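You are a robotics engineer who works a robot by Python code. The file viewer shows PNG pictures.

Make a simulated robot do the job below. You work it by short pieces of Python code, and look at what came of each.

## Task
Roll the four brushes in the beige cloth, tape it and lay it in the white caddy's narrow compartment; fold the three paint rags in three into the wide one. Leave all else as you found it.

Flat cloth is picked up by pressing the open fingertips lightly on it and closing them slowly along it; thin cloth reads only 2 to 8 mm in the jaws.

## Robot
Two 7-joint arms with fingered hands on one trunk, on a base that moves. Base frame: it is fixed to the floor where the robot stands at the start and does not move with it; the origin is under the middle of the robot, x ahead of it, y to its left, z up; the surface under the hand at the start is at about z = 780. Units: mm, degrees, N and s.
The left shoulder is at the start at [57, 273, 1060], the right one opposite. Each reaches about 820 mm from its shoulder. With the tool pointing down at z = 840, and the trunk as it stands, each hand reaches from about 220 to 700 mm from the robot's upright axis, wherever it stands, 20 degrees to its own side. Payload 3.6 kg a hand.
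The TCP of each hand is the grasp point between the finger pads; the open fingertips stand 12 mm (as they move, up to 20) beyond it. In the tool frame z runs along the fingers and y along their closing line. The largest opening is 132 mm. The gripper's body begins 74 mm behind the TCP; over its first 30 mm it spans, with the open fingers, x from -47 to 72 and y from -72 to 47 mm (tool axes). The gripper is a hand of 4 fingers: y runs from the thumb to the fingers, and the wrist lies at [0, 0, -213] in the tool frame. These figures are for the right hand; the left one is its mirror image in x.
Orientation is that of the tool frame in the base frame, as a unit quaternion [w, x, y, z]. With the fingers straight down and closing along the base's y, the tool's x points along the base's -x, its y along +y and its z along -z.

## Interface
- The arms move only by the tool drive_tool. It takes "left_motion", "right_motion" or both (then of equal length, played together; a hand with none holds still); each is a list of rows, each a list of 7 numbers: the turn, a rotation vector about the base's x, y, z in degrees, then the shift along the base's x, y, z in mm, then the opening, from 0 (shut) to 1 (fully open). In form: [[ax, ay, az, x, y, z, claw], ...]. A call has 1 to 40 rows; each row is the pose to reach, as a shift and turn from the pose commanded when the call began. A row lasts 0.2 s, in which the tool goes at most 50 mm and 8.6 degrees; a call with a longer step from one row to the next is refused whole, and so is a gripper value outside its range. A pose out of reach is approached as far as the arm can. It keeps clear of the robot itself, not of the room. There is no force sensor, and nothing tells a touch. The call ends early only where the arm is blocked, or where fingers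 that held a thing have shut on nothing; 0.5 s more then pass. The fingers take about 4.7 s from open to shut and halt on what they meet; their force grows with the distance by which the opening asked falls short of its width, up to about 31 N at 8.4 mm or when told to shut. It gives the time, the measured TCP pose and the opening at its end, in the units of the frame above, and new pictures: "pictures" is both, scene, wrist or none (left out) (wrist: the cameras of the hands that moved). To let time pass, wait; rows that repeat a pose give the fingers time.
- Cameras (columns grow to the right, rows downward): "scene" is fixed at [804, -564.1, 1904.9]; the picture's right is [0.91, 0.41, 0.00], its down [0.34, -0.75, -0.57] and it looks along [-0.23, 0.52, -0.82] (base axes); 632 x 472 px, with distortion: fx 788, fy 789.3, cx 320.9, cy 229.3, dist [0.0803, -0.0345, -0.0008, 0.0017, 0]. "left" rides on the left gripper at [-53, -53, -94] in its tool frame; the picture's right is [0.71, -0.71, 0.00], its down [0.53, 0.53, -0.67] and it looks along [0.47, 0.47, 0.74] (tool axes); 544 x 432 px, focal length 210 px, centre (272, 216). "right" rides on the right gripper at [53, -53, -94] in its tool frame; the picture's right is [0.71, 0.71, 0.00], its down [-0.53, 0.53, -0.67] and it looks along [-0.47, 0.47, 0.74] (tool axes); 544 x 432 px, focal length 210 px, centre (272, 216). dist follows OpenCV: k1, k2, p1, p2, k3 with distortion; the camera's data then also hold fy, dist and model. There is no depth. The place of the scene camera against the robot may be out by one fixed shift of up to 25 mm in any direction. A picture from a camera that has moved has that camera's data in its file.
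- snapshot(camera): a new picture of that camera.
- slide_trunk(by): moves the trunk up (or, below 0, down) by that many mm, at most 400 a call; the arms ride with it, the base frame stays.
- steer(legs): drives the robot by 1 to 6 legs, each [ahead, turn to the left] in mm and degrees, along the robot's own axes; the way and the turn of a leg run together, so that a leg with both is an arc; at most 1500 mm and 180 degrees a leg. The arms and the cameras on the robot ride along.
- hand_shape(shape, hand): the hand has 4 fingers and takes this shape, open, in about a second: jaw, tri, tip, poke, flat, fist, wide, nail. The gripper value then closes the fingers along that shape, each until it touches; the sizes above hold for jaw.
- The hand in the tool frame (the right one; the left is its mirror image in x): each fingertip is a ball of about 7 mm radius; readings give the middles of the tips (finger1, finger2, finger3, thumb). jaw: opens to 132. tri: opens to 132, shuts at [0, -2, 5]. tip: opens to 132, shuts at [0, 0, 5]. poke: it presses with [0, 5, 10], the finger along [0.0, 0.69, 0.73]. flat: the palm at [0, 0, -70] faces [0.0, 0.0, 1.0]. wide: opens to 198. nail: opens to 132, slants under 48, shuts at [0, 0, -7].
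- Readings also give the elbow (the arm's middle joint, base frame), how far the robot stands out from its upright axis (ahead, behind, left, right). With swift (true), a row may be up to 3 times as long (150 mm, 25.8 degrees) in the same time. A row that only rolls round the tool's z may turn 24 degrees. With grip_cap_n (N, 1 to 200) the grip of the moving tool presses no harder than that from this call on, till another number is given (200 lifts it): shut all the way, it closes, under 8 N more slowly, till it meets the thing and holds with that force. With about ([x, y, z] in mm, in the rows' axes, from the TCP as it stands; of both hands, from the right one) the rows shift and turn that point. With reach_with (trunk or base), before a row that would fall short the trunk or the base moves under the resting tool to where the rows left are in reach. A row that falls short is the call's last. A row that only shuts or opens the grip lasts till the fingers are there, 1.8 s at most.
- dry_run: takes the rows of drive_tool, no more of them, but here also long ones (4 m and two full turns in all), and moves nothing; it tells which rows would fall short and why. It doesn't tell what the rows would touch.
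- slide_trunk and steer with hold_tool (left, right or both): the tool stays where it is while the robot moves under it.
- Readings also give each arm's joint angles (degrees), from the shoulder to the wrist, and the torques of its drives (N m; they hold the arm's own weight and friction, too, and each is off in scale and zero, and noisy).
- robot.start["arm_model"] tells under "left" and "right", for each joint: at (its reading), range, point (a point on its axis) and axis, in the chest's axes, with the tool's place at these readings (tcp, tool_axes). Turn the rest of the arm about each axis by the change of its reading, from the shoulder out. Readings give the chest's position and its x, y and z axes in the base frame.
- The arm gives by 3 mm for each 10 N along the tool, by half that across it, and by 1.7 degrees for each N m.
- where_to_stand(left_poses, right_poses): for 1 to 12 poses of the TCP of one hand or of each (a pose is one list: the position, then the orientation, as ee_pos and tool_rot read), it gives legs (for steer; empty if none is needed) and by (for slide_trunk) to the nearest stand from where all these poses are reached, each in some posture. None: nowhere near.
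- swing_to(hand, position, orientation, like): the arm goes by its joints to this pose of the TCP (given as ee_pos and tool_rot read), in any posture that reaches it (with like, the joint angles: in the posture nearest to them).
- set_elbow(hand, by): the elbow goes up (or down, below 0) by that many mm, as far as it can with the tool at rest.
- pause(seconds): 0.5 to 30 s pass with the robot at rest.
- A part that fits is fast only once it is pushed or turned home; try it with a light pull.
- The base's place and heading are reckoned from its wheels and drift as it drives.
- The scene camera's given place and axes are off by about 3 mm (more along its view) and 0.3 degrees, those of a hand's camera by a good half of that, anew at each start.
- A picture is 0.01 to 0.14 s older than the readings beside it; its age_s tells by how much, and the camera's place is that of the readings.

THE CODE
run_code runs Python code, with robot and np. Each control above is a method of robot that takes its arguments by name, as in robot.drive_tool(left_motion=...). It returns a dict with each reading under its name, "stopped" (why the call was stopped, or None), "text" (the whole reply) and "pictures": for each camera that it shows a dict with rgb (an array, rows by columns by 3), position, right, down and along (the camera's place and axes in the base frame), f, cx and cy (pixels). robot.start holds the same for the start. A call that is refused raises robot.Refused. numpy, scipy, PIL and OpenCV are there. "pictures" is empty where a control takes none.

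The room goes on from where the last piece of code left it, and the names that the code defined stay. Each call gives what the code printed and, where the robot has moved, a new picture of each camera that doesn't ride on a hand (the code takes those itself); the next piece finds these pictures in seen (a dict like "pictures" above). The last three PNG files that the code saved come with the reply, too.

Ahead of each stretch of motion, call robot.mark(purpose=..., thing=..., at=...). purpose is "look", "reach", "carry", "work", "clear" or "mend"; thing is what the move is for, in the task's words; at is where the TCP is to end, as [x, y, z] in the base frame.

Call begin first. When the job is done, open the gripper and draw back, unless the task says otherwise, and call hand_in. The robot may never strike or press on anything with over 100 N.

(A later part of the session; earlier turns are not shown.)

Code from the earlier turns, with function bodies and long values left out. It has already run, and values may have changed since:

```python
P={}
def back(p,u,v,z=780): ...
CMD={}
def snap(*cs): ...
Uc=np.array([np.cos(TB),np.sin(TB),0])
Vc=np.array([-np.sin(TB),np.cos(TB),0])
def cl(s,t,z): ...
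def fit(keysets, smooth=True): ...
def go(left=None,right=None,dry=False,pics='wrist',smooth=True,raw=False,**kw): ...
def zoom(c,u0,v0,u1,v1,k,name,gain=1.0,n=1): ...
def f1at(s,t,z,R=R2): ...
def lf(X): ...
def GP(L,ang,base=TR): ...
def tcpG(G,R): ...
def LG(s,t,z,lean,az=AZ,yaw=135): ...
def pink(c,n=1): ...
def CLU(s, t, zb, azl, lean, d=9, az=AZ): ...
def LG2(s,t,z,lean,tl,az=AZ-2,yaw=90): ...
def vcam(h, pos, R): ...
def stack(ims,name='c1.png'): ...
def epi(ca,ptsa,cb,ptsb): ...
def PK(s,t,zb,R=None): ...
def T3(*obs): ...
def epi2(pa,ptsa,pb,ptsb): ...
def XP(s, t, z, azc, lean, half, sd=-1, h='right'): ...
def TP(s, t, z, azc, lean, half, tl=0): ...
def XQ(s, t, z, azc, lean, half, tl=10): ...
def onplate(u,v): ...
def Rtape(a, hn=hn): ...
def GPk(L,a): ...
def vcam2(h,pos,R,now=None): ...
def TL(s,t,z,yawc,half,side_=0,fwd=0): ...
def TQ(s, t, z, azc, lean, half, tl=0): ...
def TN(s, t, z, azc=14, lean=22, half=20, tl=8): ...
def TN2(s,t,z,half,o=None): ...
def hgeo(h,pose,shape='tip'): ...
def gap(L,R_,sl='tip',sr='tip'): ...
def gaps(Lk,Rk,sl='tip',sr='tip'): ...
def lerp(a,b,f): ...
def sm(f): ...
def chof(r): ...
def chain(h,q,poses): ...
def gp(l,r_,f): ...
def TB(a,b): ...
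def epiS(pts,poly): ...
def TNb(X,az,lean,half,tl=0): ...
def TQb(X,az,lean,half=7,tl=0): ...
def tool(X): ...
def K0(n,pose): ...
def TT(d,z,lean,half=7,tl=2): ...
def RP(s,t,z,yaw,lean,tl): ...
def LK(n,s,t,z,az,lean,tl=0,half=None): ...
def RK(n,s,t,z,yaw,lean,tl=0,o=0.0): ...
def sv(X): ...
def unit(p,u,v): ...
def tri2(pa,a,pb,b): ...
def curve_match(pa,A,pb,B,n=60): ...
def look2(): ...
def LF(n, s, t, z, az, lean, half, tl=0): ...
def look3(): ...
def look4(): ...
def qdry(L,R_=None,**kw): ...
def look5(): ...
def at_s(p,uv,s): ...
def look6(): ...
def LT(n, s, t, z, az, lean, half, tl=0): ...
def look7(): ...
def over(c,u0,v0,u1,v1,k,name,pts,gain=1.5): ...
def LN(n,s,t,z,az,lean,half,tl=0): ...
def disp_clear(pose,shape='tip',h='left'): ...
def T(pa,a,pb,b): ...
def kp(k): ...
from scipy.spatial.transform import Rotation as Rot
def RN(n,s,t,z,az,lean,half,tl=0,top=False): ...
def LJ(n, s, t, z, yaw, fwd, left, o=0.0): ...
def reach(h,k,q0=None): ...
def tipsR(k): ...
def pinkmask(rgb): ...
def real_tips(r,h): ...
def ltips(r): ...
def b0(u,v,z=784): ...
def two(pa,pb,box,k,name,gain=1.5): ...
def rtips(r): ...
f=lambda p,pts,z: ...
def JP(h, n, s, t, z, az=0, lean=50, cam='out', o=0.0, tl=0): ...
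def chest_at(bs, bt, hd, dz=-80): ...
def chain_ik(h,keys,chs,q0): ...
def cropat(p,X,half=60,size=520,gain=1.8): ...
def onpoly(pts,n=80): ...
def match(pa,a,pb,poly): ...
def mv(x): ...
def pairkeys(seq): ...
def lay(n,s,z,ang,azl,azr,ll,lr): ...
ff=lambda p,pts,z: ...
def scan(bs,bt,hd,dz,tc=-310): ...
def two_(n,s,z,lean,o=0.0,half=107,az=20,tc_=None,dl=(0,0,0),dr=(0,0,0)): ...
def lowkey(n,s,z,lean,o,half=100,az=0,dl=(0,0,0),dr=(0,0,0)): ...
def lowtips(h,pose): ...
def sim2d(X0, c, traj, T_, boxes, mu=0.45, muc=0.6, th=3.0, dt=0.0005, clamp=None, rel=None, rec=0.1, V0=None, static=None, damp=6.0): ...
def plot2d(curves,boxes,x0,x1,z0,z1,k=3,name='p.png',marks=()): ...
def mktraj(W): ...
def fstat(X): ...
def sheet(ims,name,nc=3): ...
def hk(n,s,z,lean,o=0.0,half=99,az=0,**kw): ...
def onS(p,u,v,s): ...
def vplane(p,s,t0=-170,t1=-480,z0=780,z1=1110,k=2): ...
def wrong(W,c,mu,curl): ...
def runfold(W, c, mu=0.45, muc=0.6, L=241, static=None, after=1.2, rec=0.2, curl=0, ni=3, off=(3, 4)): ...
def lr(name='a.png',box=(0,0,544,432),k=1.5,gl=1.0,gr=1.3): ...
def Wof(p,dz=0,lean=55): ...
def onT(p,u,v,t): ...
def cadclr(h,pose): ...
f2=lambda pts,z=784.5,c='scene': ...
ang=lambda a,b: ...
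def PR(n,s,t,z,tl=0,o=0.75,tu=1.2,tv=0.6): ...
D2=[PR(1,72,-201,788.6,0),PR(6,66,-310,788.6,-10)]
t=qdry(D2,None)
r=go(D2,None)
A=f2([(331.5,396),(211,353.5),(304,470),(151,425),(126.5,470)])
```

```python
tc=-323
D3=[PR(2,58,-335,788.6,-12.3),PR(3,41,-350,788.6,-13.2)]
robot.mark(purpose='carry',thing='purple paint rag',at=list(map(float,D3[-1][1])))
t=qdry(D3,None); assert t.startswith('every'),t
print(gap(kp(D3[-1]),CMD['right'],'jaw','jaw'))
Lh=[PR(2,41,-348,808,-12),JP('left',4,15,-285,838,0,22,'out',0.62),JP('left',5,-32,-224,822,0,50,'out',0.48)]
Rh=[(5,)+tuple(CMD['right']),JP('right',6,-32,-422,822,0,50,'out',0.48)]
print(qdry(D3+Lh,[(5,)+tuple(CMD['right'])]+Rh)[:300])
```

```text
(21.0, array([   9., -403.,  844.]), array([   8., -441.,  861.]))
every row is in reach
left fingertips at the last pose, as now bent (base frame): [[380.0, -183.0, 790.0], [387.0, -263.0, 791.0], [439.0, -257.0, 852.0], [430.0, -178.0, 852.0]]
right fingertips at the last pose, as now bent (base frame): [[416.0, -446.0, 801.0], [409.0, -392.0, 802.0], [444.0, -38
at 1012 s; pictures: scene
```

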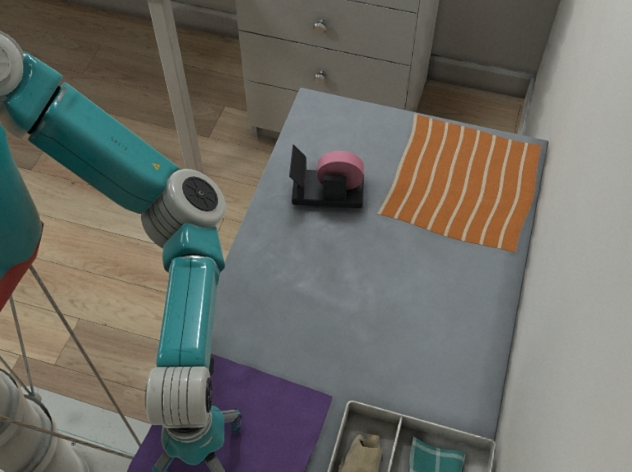

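```python
r=go(D3,None,pics='none')
robot.mark(purpose='reach',thing='purple paint rag',at=list(map(float,Lh[-1][1])))
S=fit({'left':Lh,'right':Rh}); print(min(gap(a,b,'jaw','jaw')[0] for a,b in zip(S['left'],S['right'])))
r=go(Lh,Rh)
snap()
sheet([zoom('left',150,80,400,330,3,None,1.3),zoom('right',150,80,400,330,3,None,1.6)],'a.png',2)
zoom('scene',100,320,380,472,4,'b.png',1.2,4)
```

```text
t 1013.5 stopped None
left pos [ 495.3 -338.1  795.7] d [ 0.9 -0.6  2.1] rot err [-0.6 -0.5  0.1] w 99.8 q [  56.    4.  -59.   80.   49. -100.  -46.] tq [9.82, -1.97, 2.56, 1.64, 0.51, -0.22, 0.07]
   tips [[-56.1, 0.0, 6.1], [0.0, 56.8, 4.9], [56.7, 0.0, 4.6], [-0.3, -55.9, 5.6]]
16.4
t 1016.9 stopped None
left pos [ 405.4 -220.2  824.9] d [ 1.4  0.6 -0.3] rot err [-0.2  0.4 -0.3] w 64.4 q [  54.   24. -100.  132.   -1. -115.  -21.] tq [8.76, 0.75, 3.39, 2.99, -0.23, -0.21, 0.12]
   tips [[-38.3, -0.3, 4.8], [0.0, 39.2, 5.8], [38.1, 0.1, 4.8], [-0.6, -40.0, 4.7]]
right pos [ 425.7 -417.2  826.1] d [-0.3  0.3  0.9] rot err [-0.1  0.2  0.2] w 62.8 q [  28.   28.  -80.  134.  -20. -106.  -53.] tq [7.72, 1.97, 1.36, 4.41, -0.35, 0.08, 0.0]
   tips [[37.3, 0.0, 5.9], [0.2, 38.0, 5.1], [-37.7, -0.4, 6.2], [0.7, -37.8, 4.1]]
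at 1017 s; pictures: scene, a.png, b.png
```

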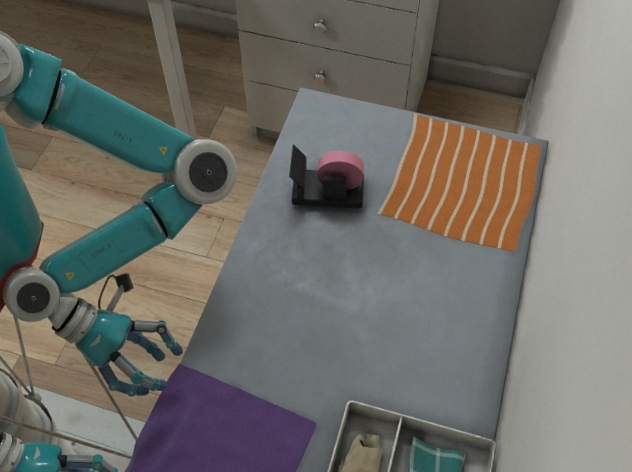

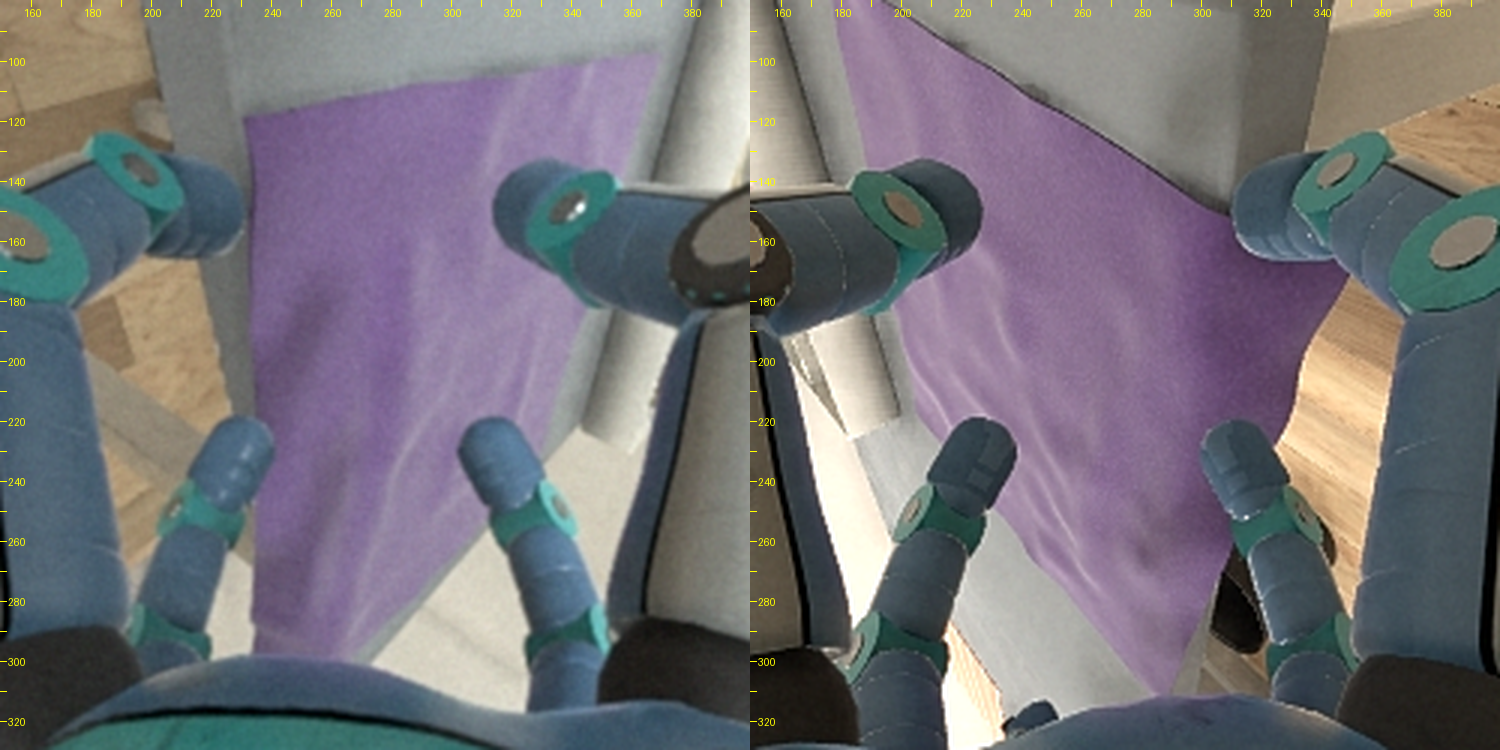

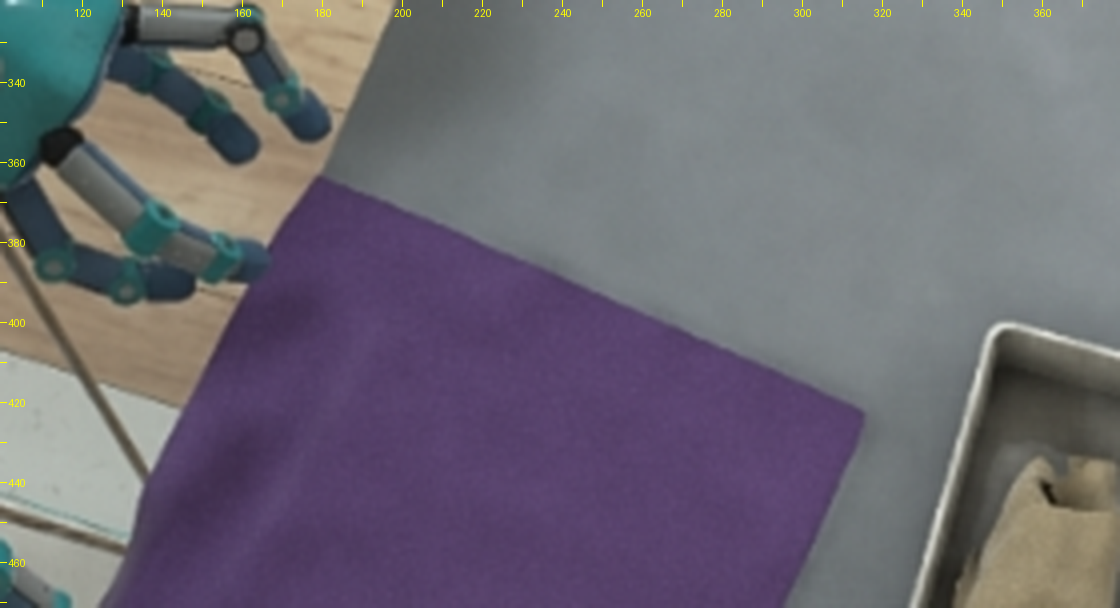

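```python
A=f2([(315.5,422.5),(179,363),(295.5,470)]); print(A.round(1), ang(A[1],A[0]),ang(A[0],A[2])+90)
print('L',f2([(231,119),(368,97),(232,150),(234,210),(233,280)],784.5,'left').round(1).tolist())
print('R right edge',f2([(195,82),(243,111),(305,149)],784.5,'right').round(1).tolist())
print('R near edge',[f2([(347,170),(334,195),(328,222),(308,265),(291,308)],z,'right').round().tolist() for z in (784,770)])
lr('a.png')
```

```text
[[ 207.5 -216.4]
 [ -22.7 -188.1]
 [ 201.2 -291.3]] -7.0 -4.799999999999997
L [[-23.1, -188.1], [202.7, -216.0], [-25.4, -206.2], [-31.3, -252.3], [-46.0, -333.4]]
R right edge [[133.6, -452.7], [50.1, -443.5], [-19.9, -435.5]]
R near edge [[[-52.0, -434.0], [-48.0, -414.0], [-49.0, -390.0], [-39.0, -326.0], [-26.0, -211.0]], [[-45.0, -426.0], [-40.0, -403.0], [-41.0, -375.0], [-30.0, -302.0], [-16.0, -172.0]]]
at 1017 s; pictures: a.png
```

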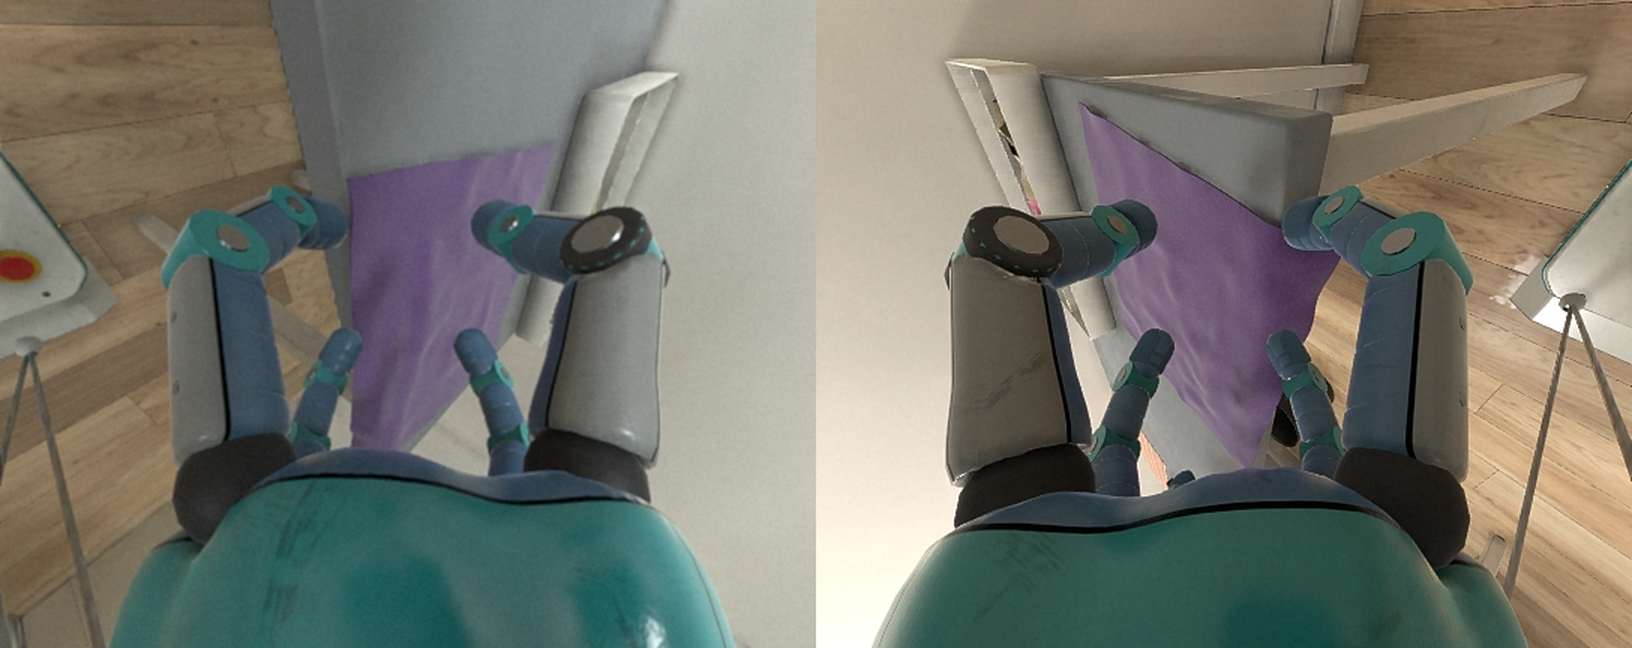

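```python
def LK(h,n,s,t,z,lean,o,az=0):
    # key from the middle of the lower pair of tips
    w=0.7071*(7+66*o); l=np.radians(lean); a=np.radians(az)
    return JP(h,n,s+w*np.cos(l)*np.cos(a),t+w*np.cos(l)*np.sin(a),z+w*np.sin(l),az,lean,'out',o)
L=[LK('left',4,22,-225,802,42,0.48,-3),LK('left',2,25,-225,788.6,42,0.48,-3)]
Rk=[LK('right',4,2,-403,801,42,0.48,-3),LK('right',2,3,-403,787.3,42,0.48,-3)]
L2=[LK('left',4,0,-224,788.6,42,0.48,3.4)]; R2=[LK('right',4,-2,-403,787.3,42,0.48,3.4)]
print(lowtips('left',kp(L2[0])),lowtips('right',kp(R2[0])),gap(kp(L2[0]),kp(R2[0]),'jaw','jaw'))
t=qdry(L+L2,Rk+R2); assert t.startswith('every'),t
robot.mark(purpose='mend',thing='purple paint rag',at=list(map(float,L2[-1][1])))
r=go(L+L2,Rk+R2)
print([np.round(sv(x),1).tolist() for x in ltips(r)]); print([np.round(sv(x),1).tolist() for x in rtips(r)])
snap(); lr(); zoom('scene',100,320,380,472,4,'b.png',1.2,4)
```

```text
[[2, -251, 789], [-2, -197, 789], [42, -249, 825], [39, -194, 825]] [[0, -430, 787], [-4, -376, 787], [37, -373, 824], [40, -428, 824]] (76.8, array([ -43., -266.,  821.]), array([ -50., -366.,  820.]))
t 1019.4 stopped None
left pos [ 458.  -213.4  812. ] d [1.7 0.5 1.4] rot err [-0.4 -0.1 -0.1] w 63.6 q [  56.   29.  -90.  124.   12. -103.  -25.] tq [8.19, 0.86, 2.53, 2.29, 0.46, 0.01, 0.11]
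   tips [[-36.8, 0.1, 5.0], [-0.6, 37.4, 4.5], [38.1, 0.1, 4.8], [-0.6, -40.0, 4.7]]
right pos [ 473.7 -391.8  811.2] d [-0.6  0.2  1.9] rot err [ 0.1 -0.1  0.2] w 62.4 q [ 32.  26. -70. 126.  -4. -98. -59.] tq [7.6, 1.7, 1.67, 3.0, 0.25, -0.1, -0.09]
   tips [[37.1, 0.1, 4.8], [0.2, 38.0, 5.1], [-37.7, -0.4, 6.2], [0.7, -37.8, 4.1]]
[[1.2, -197.9, 790.6], [3.3, -249.8, 790.8], [43.4, -248.2, 826.6], [40.8, -192.6, 827.0]]
[[-0.2, -428.8, 789.9], [-3.9, -376.1, 789.4], [36.8, -373.9, 824.7], [38.3, -427.5, 825.7]]
at 1020 s; pictures: scene, a.png, b.png
```

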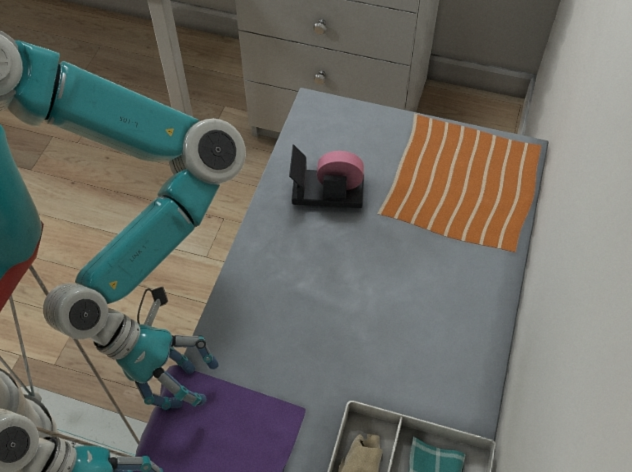

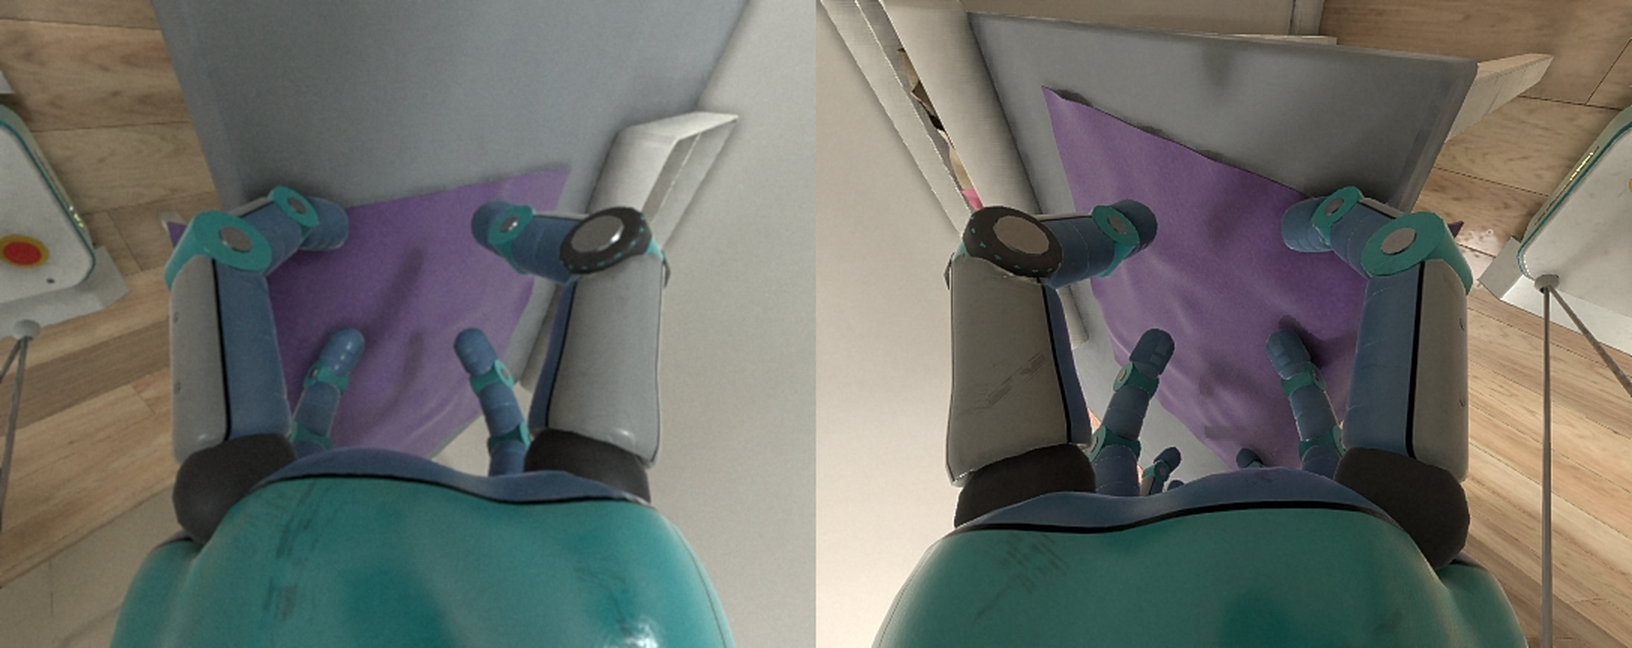

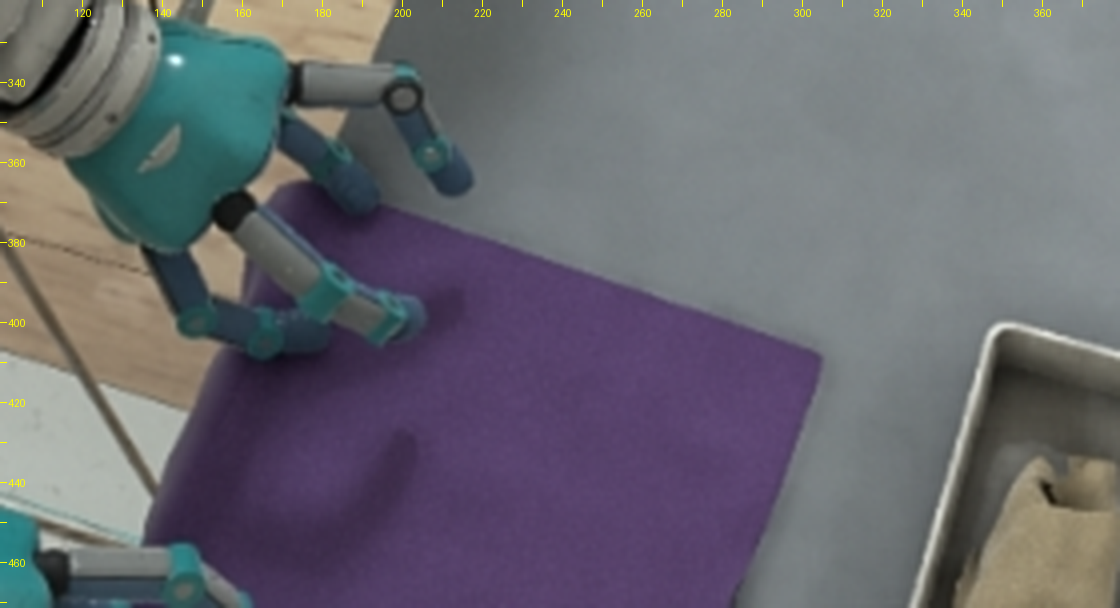

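```python
A=f2([(305,408.5),(198,371),(283,467)]); print(A.round(1), ang(A[1],A[0]),ang(A[0],A[2])+90)
print('R',f2([(152,57),(310,125)],784,'right').round(1).tolist(),'L',f2([(380,109),(235,138)],784.5,'left').round(1).tolist())
print('NL',T(P['left'],(112,149),P['scene'],(168,368)), onT(P['left'],112,149,-192),'NR',onT(P['right'],431,147,-434))
```

```text
[[ 186.1 -200.5]
 [  10.4 -191.8]
 [ 182.8 -292.6]] -2.8 -2.0999999999999943
R [[177.4, -445.9], [15.5, -437.5]] L [[187.7, -198.7], [15.0, -192.4]]
NL (array([ -40.1, -192.9,  766.1]), np.float64(3.7)) [ -39. -192.  766.] NR [ -37. -434.  753.]
at 1020 s; pictures: none, as the robot has not moved
```

```python
L=[LK('left',2,1,-224,788.6,42,0.48,5),LK('left',2,-2,-223,802,43,0.48,4),LK('left',5,-56,-217,797,52,0.5,0)]
Rk=[LK('right',2,6,-403,787.3,42,0.48,5),LK('right',2,3,-404,801,43,0.48,4),LK('right',5,-57,-410,796,52,0.5,0)]
t=qdry(L,Rk); assert t.startswith('every'),t
robot.mark(purpose='mend',thing='purple paint rag',at=list(map(float,L[0][1])))
r=go(L[:1],Rk[:1],pics='none')
robot.mark(purpose='reach',thing='purple paint rag',at=list(map(float,L[-1][1])))
r=go(L[1:],Rk[1:])
snap()
sheet([zoom('left',150,80,400,330,3,None,1.3),zoom('right',150,80,400,330,3,None,1.6)],'a.png',2)
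zoom('scene',100,320,380,472,4,'b.png',1.2,4)
```

```text
Traceback (most recent call last):
  File "code538", line 3, in <module>
    t=qdry(L,Rk); assert t.startswith('every'),t
                         ~~~~~~~~~~~~^^^^^^^^^
AssertionError: left hand would fall short: row 9 (row 9: the arm would meet the robot's body; short by 4.0 mm and 0.0 degrees; the last pose is in reach with the trunk moved by 50.0 mm; with reach_with the robot looks for a place from which the rows are in reach)
left fingertips at the last pose, as now bent (base frame): [[382.0, -189.0, 797.0], [387.0, -242.0, 798.0], [420.0, -239.0, 840.0], [415.0, -184.0, 840.0]]
right fingertips at the last pose, as now bent (base frame): [[407.0, -434.0, 798.0], [401.0, -381.0, 797.0], [435.0, -377.0, 839.0], [440.0, -431.0, 840.0]]
at 1020 s; pictures: scene
```

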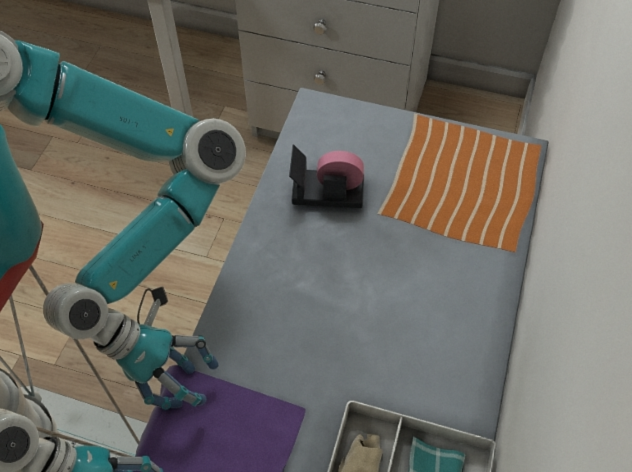

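```python
L[-1]=LK('left',5,-54,-217,794,49,0.52,0); Rk[-1]=LK('right',5,-56,-410,793,49,0.52,0)
t=qdry(L,Rk); assert t.startswith('every'),t
robot.mark(purpose='mend',thing='purple paint rag',at=list(map(float,L[0][1])))
r=go(L[:1],Rk[:1],pics='none')
robot.mark(purpose='reach',thing='purple paint rag',at=list(map(float,L[-1][1])))
r=go(L[1:],Rk[1:])
snap()
sheet([zoom('left',150,80,400,330,3,None,1.3),zoom('right',150,80,400,330,3,None,1.6)],'a.png',2)
zoom('scene',100,320,380,472,4,'b.png',1.2,4)
```

```text
t 1020.7 stopped None
left pos [ 458.4 -213.4  812.4] d [ 1.2 -0.1  1.8] rot err [-0.5 -0.1 -0.3] w 64.0 q [  56.   28.  -90.  124.   12. -104.  -24.] tq [8.23, 0.8, 2.67, 1.54, 0.37, 0.33, 0.14]
   tips [[-38.5, 0.3, 5.6], [-0.6, 37.4, 4.5], [38.1, 0.1, 4.8], [-0.6, -40.0, 4.7]]
right pos [ 480.7 -390.3  812.1] d [-1.4  0.3  2.8] rot err [-0.3  0.1  0.4] w 63.2 q [ 33.  27. -69. 125.  -2. -96. -60.] tq [8.6, 2.64, 1.58, 3.11, -0.04, 0.09, -0.02]
   tips [[39.2, 0.6, 4.7], [-0.4, 39.0, 5.0], [-37.7, -0.4, 6.2], [0.7, -37.8, 4.1]]
t 1022.6 stopped None
left pos [ 401.7 -213.5  818.6] d [ 1.3  0.6 -0.7] rot err [-0.2  0.2  0.1] w 68.6 q [  54.   25. -101.  132.   -0. -114.  -20.] tq [9.08, 1.36, 3.25, 3.28, -0.26, -0.25, 0.04]
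   tips [[-41.2, 0.3, 5.1], [0.0, 41.0, 4.2], [40.5, -0.4, 5.5], [-0.4, -40.8, 5.1]]
right pos [ 419.8 -406.1  819.4] d [-0.2  0.   1.1] rot err [-0.4  0.   0.2] w 69.0 q [  28.   25.  -80.  132.  -21. -107.  -54.] tq [7.58, -0.11, 1.47, 4.03, -0.27, 0.07, -0.05]
   tips [[41.1, -0.4, 5.2], [-0.4, 41.3, 5.1], [-41.2, 0.6, 4.6], [-0.3, -40.6, 5.0]]
at 1023 s; pictures: scene, a.png, b.png
```

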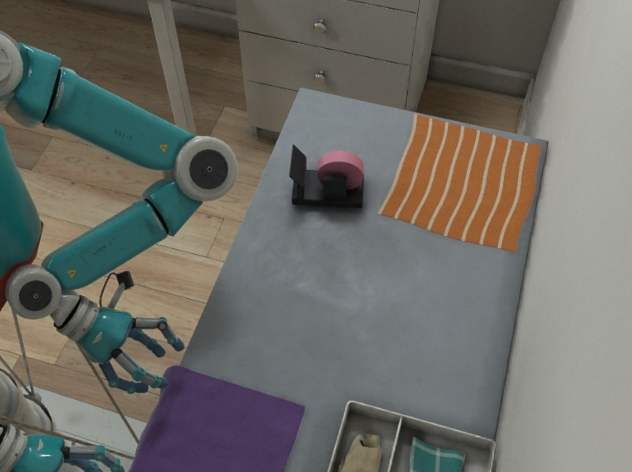

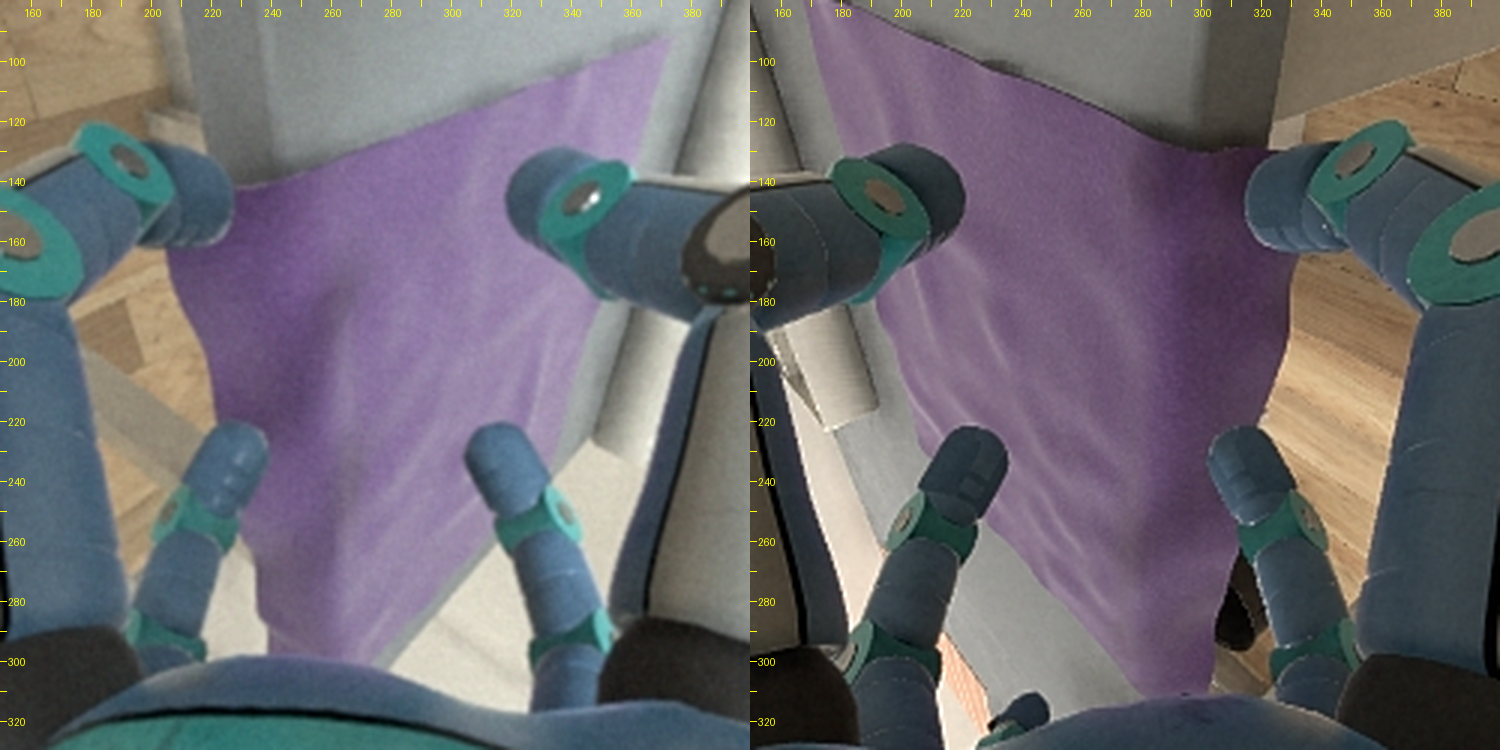

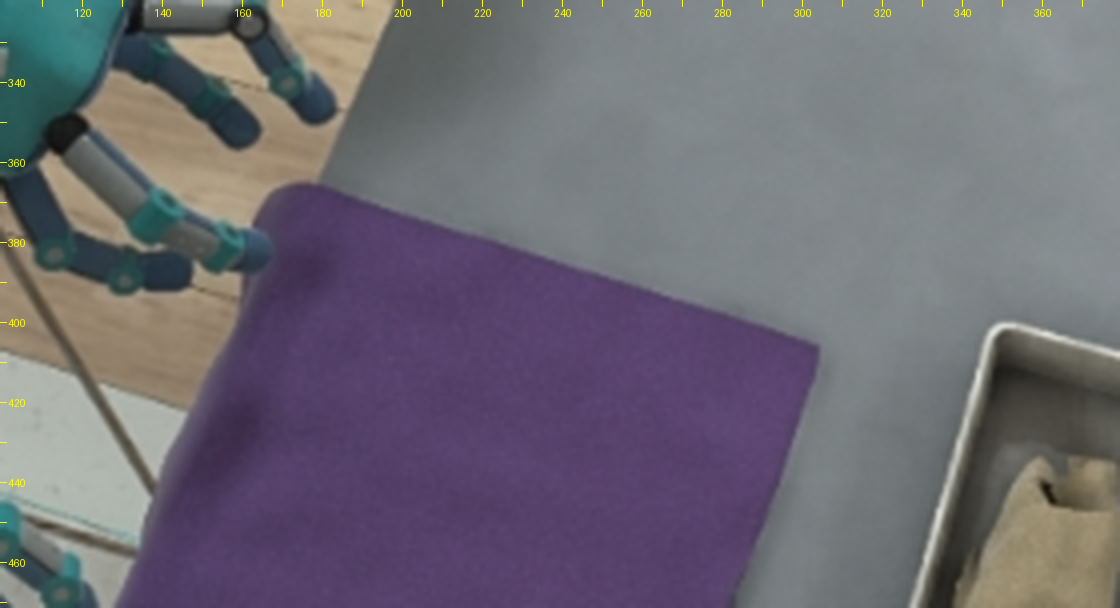

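```python
print('L',[onT(P['left'],u,v,-192).tolist() for u,v in ((200,143),(228,141),(245,139))],'R',[onT(P['right'],u,v,-436).tolist() for u,v in ((338,128),(320,129),(298,130),(280,124))])
print(f2([(304,406),(198,371),(284,467)]).round(1).tolist(),f2([(179,81),(270,120)],784,'right').round(1).tolist())
# near edge: rays against scene silhouette
for a in ((205,165),(217,195),(221,220),(234,265),(236,285)):
    print(a,match(P['left'],a,P['scene'],[(163,374),(160,388),(160,397),(150,418),(139,439),(136,452),(128,470)]),[ff(P['left'],[a],z)[0] for z in (760,770)])
for a in ((332,165),(329,195),(320,222),(309,265),(304,300)): print(a,[ff(P['right'],[a],z)[0] for z in (755,762,770)])
```

```text
L [[-45.0, -192.0, 769.0], [-32.0, -192.0, 779.0], [-23.0, -192.0, 785.0]] R [[-36.0, -436.0, 760.0], [-29.0, -436.0, 770.0], [-21.0, -436.0, 782.0], [-6.0, -436.0, 783.0]]
[[183.5, -197.3], [10.4, -191.8], [184.2, -292.2]] [[148.0, -440.2], [2.7, -436.4]]
(205, 165) (array([ -44.4, -206.4,  768.6]), np.float64(0.5)) [(-40, -212), (-45, -206)]
(217, 195) (array([ -36.3, -238.1,  761.4]), np.float64(0.0)) [(-35, -239), (-42, -231)]
(221, 220) (array([ -36.6, -265.4,  759.8]), np.float64(0.1)) [(-37, -265), (-43, -255)]
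(234, 265) (array([ -34. , -332.1,  762. ]), np.float64(0.3)) [(-33, -336), (-39, -319)]
(236, 285) (array([ -36.2, -358. ,  766.4]), np.float64(8.4)) [(-36, -374), (-42, -354)]
(332, 165) [(-34, -408), (-38, -412), (-43, -416)]
(329, 195) [(-37, -382), (-41, -387), (-46, -394)]
(320, 222) [(-34, -349), (-38, -357), (-43, -365)]
(309, 265) [(-32, -279), (-36, -290), (-41, -303)]
(304, 300) [(-36, -199), (-40, -215), (-45, -233)]
at 1023 s; pictures: none, as the robot has not moved
```

```python
print('L top',f2([(240,130),(237,85)],782.5,'left').round(1).tolist(),'bottom',[f2([(216,130),(211,85)],z,'left').round(1).tolist() for z in (752,757)])
print('R top',f2([(298,128),(302,85)],781.5,'right').round(1).tolist(),'bottom',[f2([(322,125),(329,85)],z,'right').round(1).tolist() for z in (752,757)])
tc=-314
L=[LK('left',6,-57,-216,750,55,0.55),LK('left',4,-31,-216,747,55,0.55)]
Rk=[LK('right',6,-56,-412,747,55,0.55),LK('right',4,-32,-412,745,55,0.55)]
print(qdry(L,Rk)[:100])
S=fit({'left':L,'right':Rk})
for a,b in zip(S['left'],S['right']): print(lowtips('left',a),lowtips('right',b))
```

```text
L top [[-24.7, -186.7], [-23.8, -163.8]] bottom [[[-20.6, -195.1], [-18.6, -168.2]], [[-24.0, -193.0], [-22.1, -167.1]]]
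R top [[-20.8, -436.9], [-21.0, -459.8]] bottom [[[-17.1, -431.2], [-17.6, -455.9]], [[-20.7, -433.2], [-21.2, -457.0]]]
every row is in reach
left fingertips at the last pose, as now bent (base frame): [[406.0, -183.0, 7
[[-56, -246, 783], [-56, -187, 783], [-18, -246, 828], [-18, -187, 828]] [[-56, -440, 782], [-56, -381, 782], [-19, -381, 827], [-19, -440, 827]]
[[-57, -246, 774], [-57, -187, 774], [-20, -246, 820], [-20, -187, 820]] [[-57, -441, 771], [-57, -382, 771], [-19, -382, 817], [-19, -441, 817]]
[[-57, -246, 765], [-57, -186, 765], [-21, -246, 812], [-21, -186, 812]] [[-57, -442, 762], [-57, -382, 762], [-20, -382, 809], [-20, -442, 809]]
[[-58, -246, 758], [-58, -186, 758], [-21, -246, 806], [-21, -186, 806]] [[-57, -442, 755], [-57, -382, 755], [-20, -382, 803], [-20, -442, 803]]
[[-57, -246, 753], [-57, -186, 753], [-22, -246, 802], [-22, -186, 802]] [[-56, -442, 750], [-56, -382, 750], [-21, -382, 799], [-21, -442, 799]]
[[-57, -247, 750], [-57, -185, 750], [-22, -247, 800], [-22, -185, 800]] [[-56, -443, 747], [-56, -381, 747], [-21, -381, 797], [-21, -443, 797]]
[[-55, -246, 749], [-55, -185, 749], [-20, -246, 799], [-20, -185, 799]] [[-54, -443, 746], [-54, -381, 746], [-19, -381, 796], [-19, -443, 796]]
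[[-49, -246, 748], [-49, -185, 748], [-14, -246, 798], [-14, -185, 798]] [[-48, -443, 746], [-48, -381, 746], [-13, -381, 796], [-13, -443, 796]]
[[-40, -247, 747], [-40, -185, 747], [-5, -247, 797], [-5, -185, 797]] [[-40, -443, 745], [-40, -382, 745], [-5, -382, 795], [-5, -443, 795]]
[[-31, -247, 747], [-31, -185, 747], [4, -247, 797], [4, -185, 797]] [[-32, -443, 745], [-32, -381, 745], [3, -381, 795], [3, -443, 795]]
at 1023 s; pictures: scene
```

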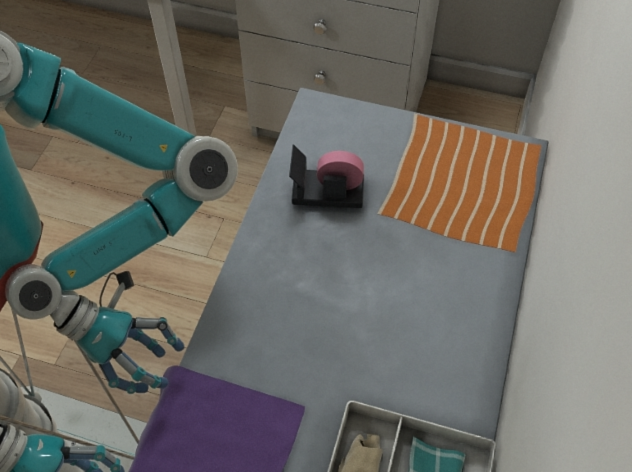

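```python
L=[LK('left',6,-58,-217,750,55,0.55),LK('left',4,-34,-217,748,55,0.54)]
Rk=[LK('right',6,-56,-411,747,55,0.55),LK('right',4,-30,-411,745,55,0.55)]
t=qdry(L,Rk); assert t.startswith('every'),t
robot.mark(purpose='reach',thing='purple paint rag',at=list(map(float,L[-1][1])))
r=go(L,Rk)
print([np.round(sv(x)).tolist() for x in ltips(r)]); print([np.round(sv(x)).tolist() for x in rtips(r)])
PL0,PR0=P['left'],P['right']
snap()
sheet([zoom('left',130,60,420,330,3,None,1.3),zoom('right',124,60,414,330,3,None,1.5)],'a.png',2)
```

```text
t 1025.1 stopped None
left pos [ 419.4 -211.9  774.9] d [ 1.3  0.2 -0.7] rot err [-0.4  0.1 -0.3] w 72.2 q [  52.   24. -107.  122.  -10. -108.  -16.] tq [8.62, 0.67, 2.85, 3.23, -0.36, -0.27, 0.09]
   tips [[-41.9, -0.1, 5.5], [-0.3, 42.8, 4.9], [42.1, -0.2, 5.3], [-0.1, -42.7, 5.1]]
right pos [ 444.  -404.3  774.2] d [0.  0.1 1.3] rot err [-0.2  0.   0.2] w 71.8 q [ 27.  27. -84. 121. -28. -95. -47.] tq [7.67, 0.19, 1.63, 4.0, -0.35, 0.07, -0.07]
   tips [[41.5, -0.8, 5.4], [0.1, 41.9, 6.0], [-42.4, -0.3, 5.4], [0.0, -42.6, 4.7]]
[[-32.0, -187.0, 747.0], [-33.0, -247.0, 747.0], [2.0, -246.0, 796.0], [2.0, -187.0, 796.0]]
[[-28.0, -441.0, 748.0], [-29.0, -381.0, 746.0], [5.0, -381.0, 796.0], [5.0, -441.0, 796.0]]
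at 1025 s; pictures: scene, a.png
```

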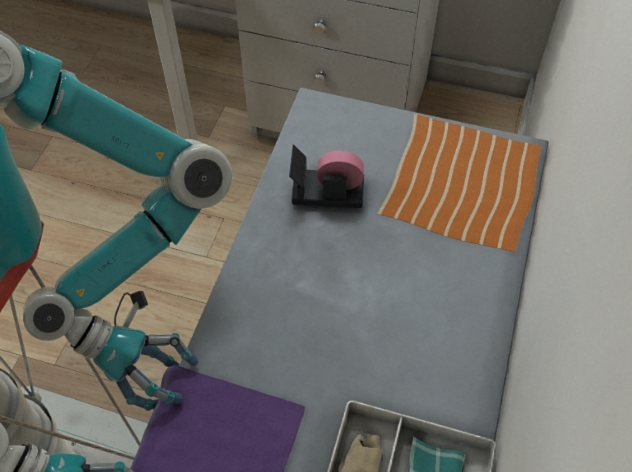

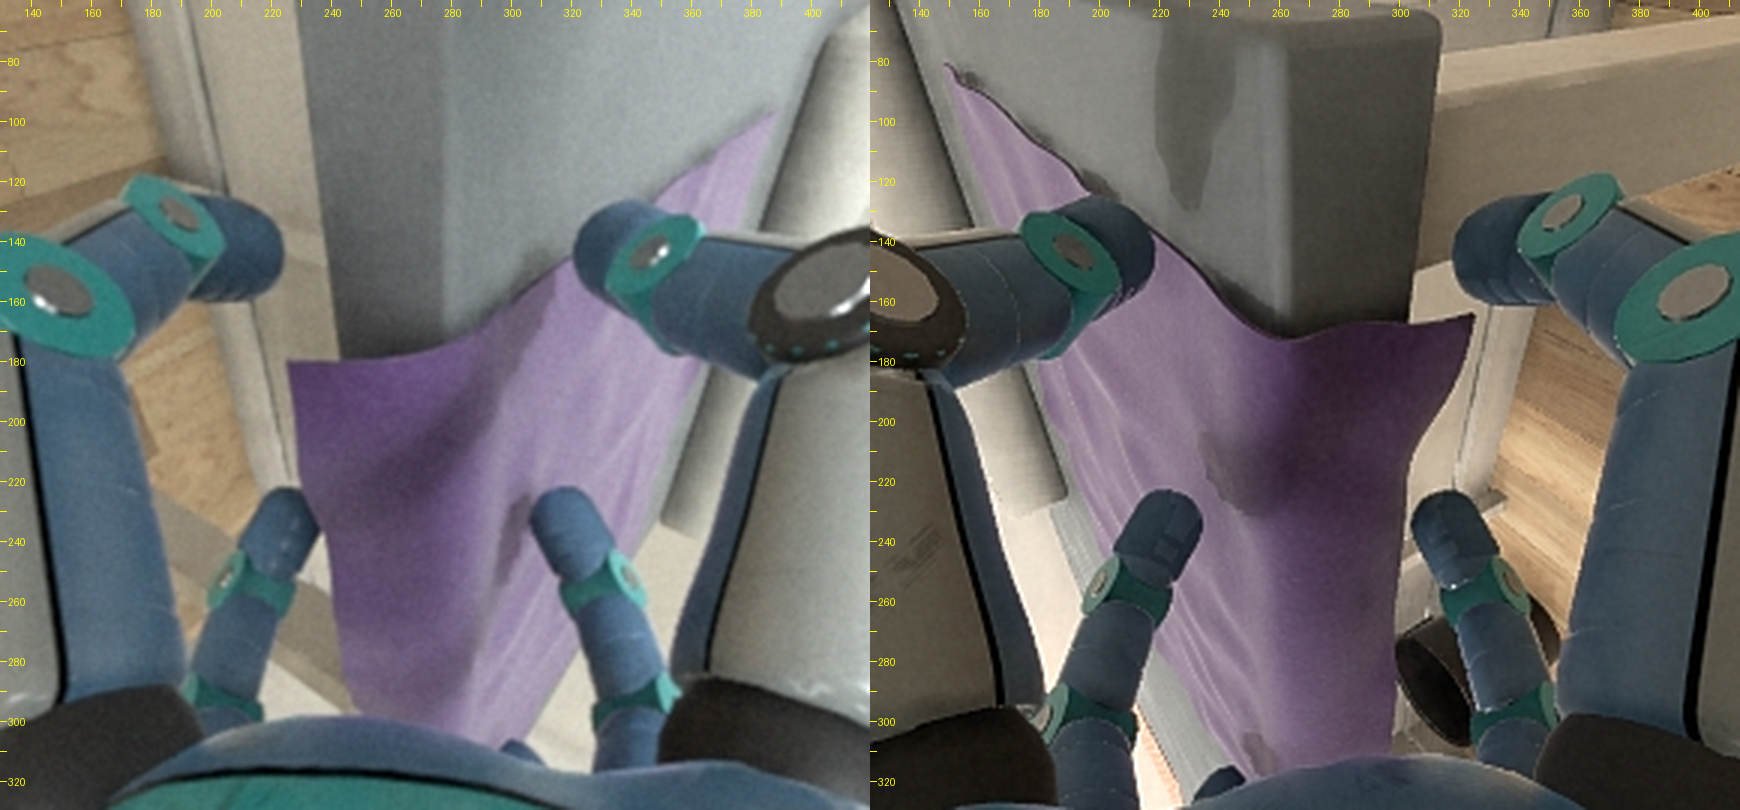

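```python
for a in ((225,180),(228,210),(237,236),(241,270)):
    print('L',a,match(P['left'],a,PL0,[(198,140),(205,165),(217,195),(221,220),(229,250),(234,265),(236,285)]))
for a in ((324,164.5),(316,192),(304,215),(301,245),(298,280)):
    print('R',a,match(P['right'],a,PR0,[(340,124),(332,165),(329,195),(320,222),(309,265),(304,300)]))
print('L top',match(P['left'],(277,120),PL0,[(241,140),(237,85),(232,20)]),'bot',match(P['left'],(236,120),PL0,[(217,135),(211,85),(204,20)]))
print('R top',match(P['right'],(263,120),PR0,[(297,135),(302,85),(307,30)]),'bot',match(P['right'],(308,120),PR0,[(321,132),(329,85),(337,30)]))
```

```text
L (225, 180) (array([ -44.9, -190.2,  768.2]), np.float64(0.6))
L (228, 210) (array([ -38.9, -215.2,  759.8]), np.float64(0.2))
L (237, 236) (array([ -36.1, -237.8,  760.6]), np.float64(0.3))
L (241, 270) (array([ -34.1, -281.3,  756.4]), np.float64(0.0))
R (324, 164.5) (array([ -35.5, -438.5,  759.5]), np.float64(0.8))
R (316, 192) (array([ -44. , -434.2,  772.4]), np.float64(0.3))
R (304, 215) (array([ -52.3, -434.6,  786.2]), np.float64(0.1))
R (301, 245) (array([ -54.2, -420.9,  787.7]), np.float64(0.0))
R (298, 280) (array([ -52.5, -389.2,  784.3]), np.float64(0.1))
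L top (array([ -19.9, -170.2,  777.8]), np.float64(0.0)) bot (array([ -22.2, -173.6,  756.6]), np.float64(0.0))
R top (array([ -23.5, -459.4,  784.2]), np.float64(0.2)) bot (array([ -25.8, -456.1,  763.6]), np.float64(0.0))
at 1025 s; pictures: none, as the robot has not moved
```

```python
L=[LK('left',3,-31.5,-217,752,55,0.44),LK('left',3,-31.5,-216,764,55,0.33),LK('left',5,-33,-215,780,55,0.14),LK('left',4,-34,-214,787,55,0.0)]
Rk=[LK('right',3,-31,-409,749.5,55,0.44),LK('right',3,-31,-411,762,55,0.33),LK('right',5,-32,-413,778,55,0.14),LK('right',4,-33,-414,785,55,0.0)]
L.append((1,)+L[-1][1:]); Rk.append((1,)+Rk[-1][1:])
t=qdry(L,Rk); assert t.startswith('every'),t
robot.mark(purpose='reach',thing='purple paint rag',at=list(map(float,L[-1][1])))
r=go(L,Rk,grip_cap_n=15)
snap()
sheet([zoom('left',130,60,420,330,3,None,1.3),zoom('right',124,60,414,330,3,None,1.5)],'a.png',2)
```

```text
t 1029.1 stopped None
left pos [ 404.8 -210.7  792.9] d [ 1.4  0.1 -1. ] rot err [-0.4  0.1 -0.3] w 5.9 q [  52.   24. -107.  126.  -10. -113.  -17.] tq [8.85, 0.77, 2.7, 3.16, -0.3, -0.29, 0.06]
   tips [[-7.7, 0.8, 4.3], [0.5, 6.5, 4.3], [8.4, 0.3, 4.5], [-0.5, -6.3, 4.1]]
right pos [ 426.5 -409.3  793. ] d [-0.2  0.1  1.1] rot err [-0.1 -0.   0.3] w 16.4 q [  26.   27.  -85.  126.  -30. -100.  -49.] tq [6.44, 1.45, 1.61, 4.3, -0.4, -0.02, -0.02]
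   tips [[6.4, 0.1, 1.6], [-0.2, 8.3, 1.7], [-8.8, 0.3, 1.4], [0.8, -9.9, 2.5]]
at 1029 s; pictures: scene, a.png
```

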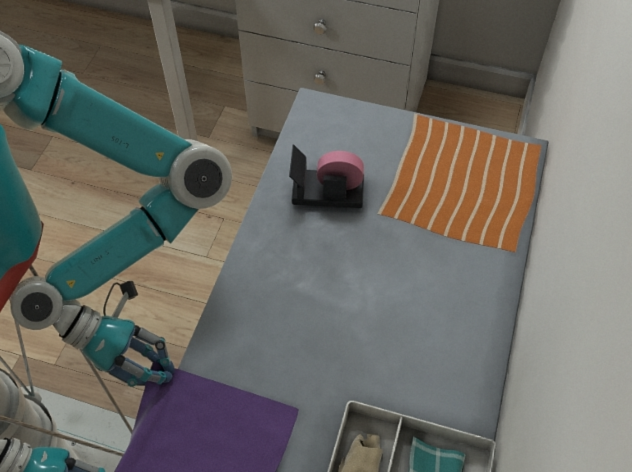

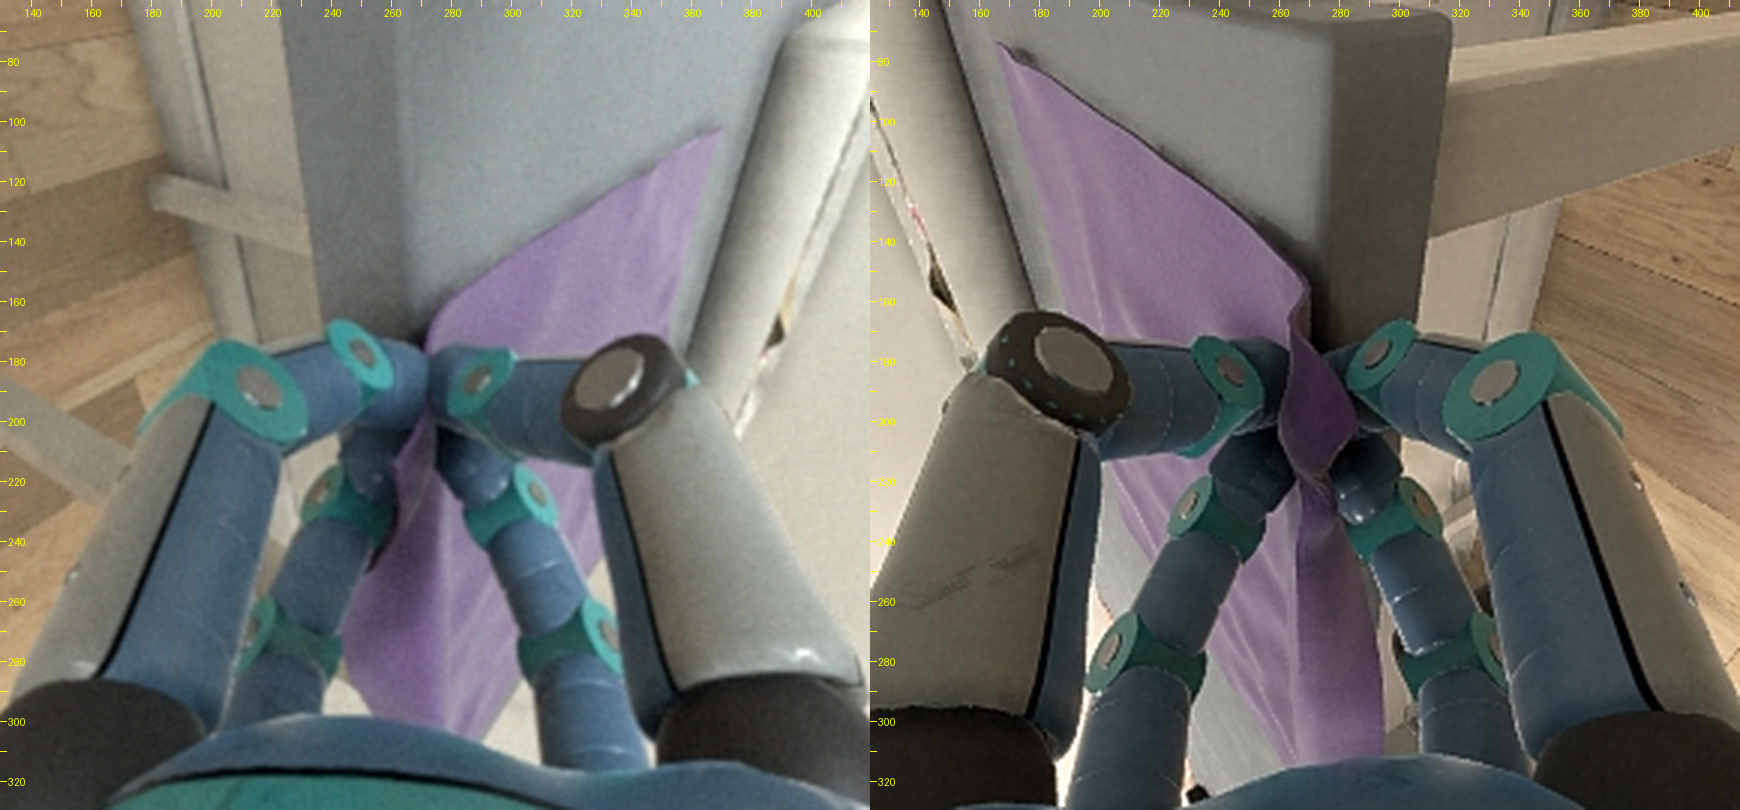

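```python
sheet([zoom('left',230,140,320,310,7,None,1.4,5),zoom('right',230,140,320,310,7,None,2.0,5)],'a.png',2)
zoom('scene',100,330,320,472,5,'b.png',1.3,5)
print(f2([(298,408.5),(180,369.5),(279,470)]).round(1).tolist(),f2([(166,74),(240,127)],784,'right').round(1).tolist(),f2([(370,102),(285,157)],784.5,'left').round(1).tolist())
```

```text
[[176.1, -203.6], [-17.0, -197.6], [178.8, -298.3]] [[176.8, -448.3], [14.9, -439.7]] [[177.1, -204.6], [-7.6, -198.2]]
at 1029 s; pictures: a.png, b.png
```

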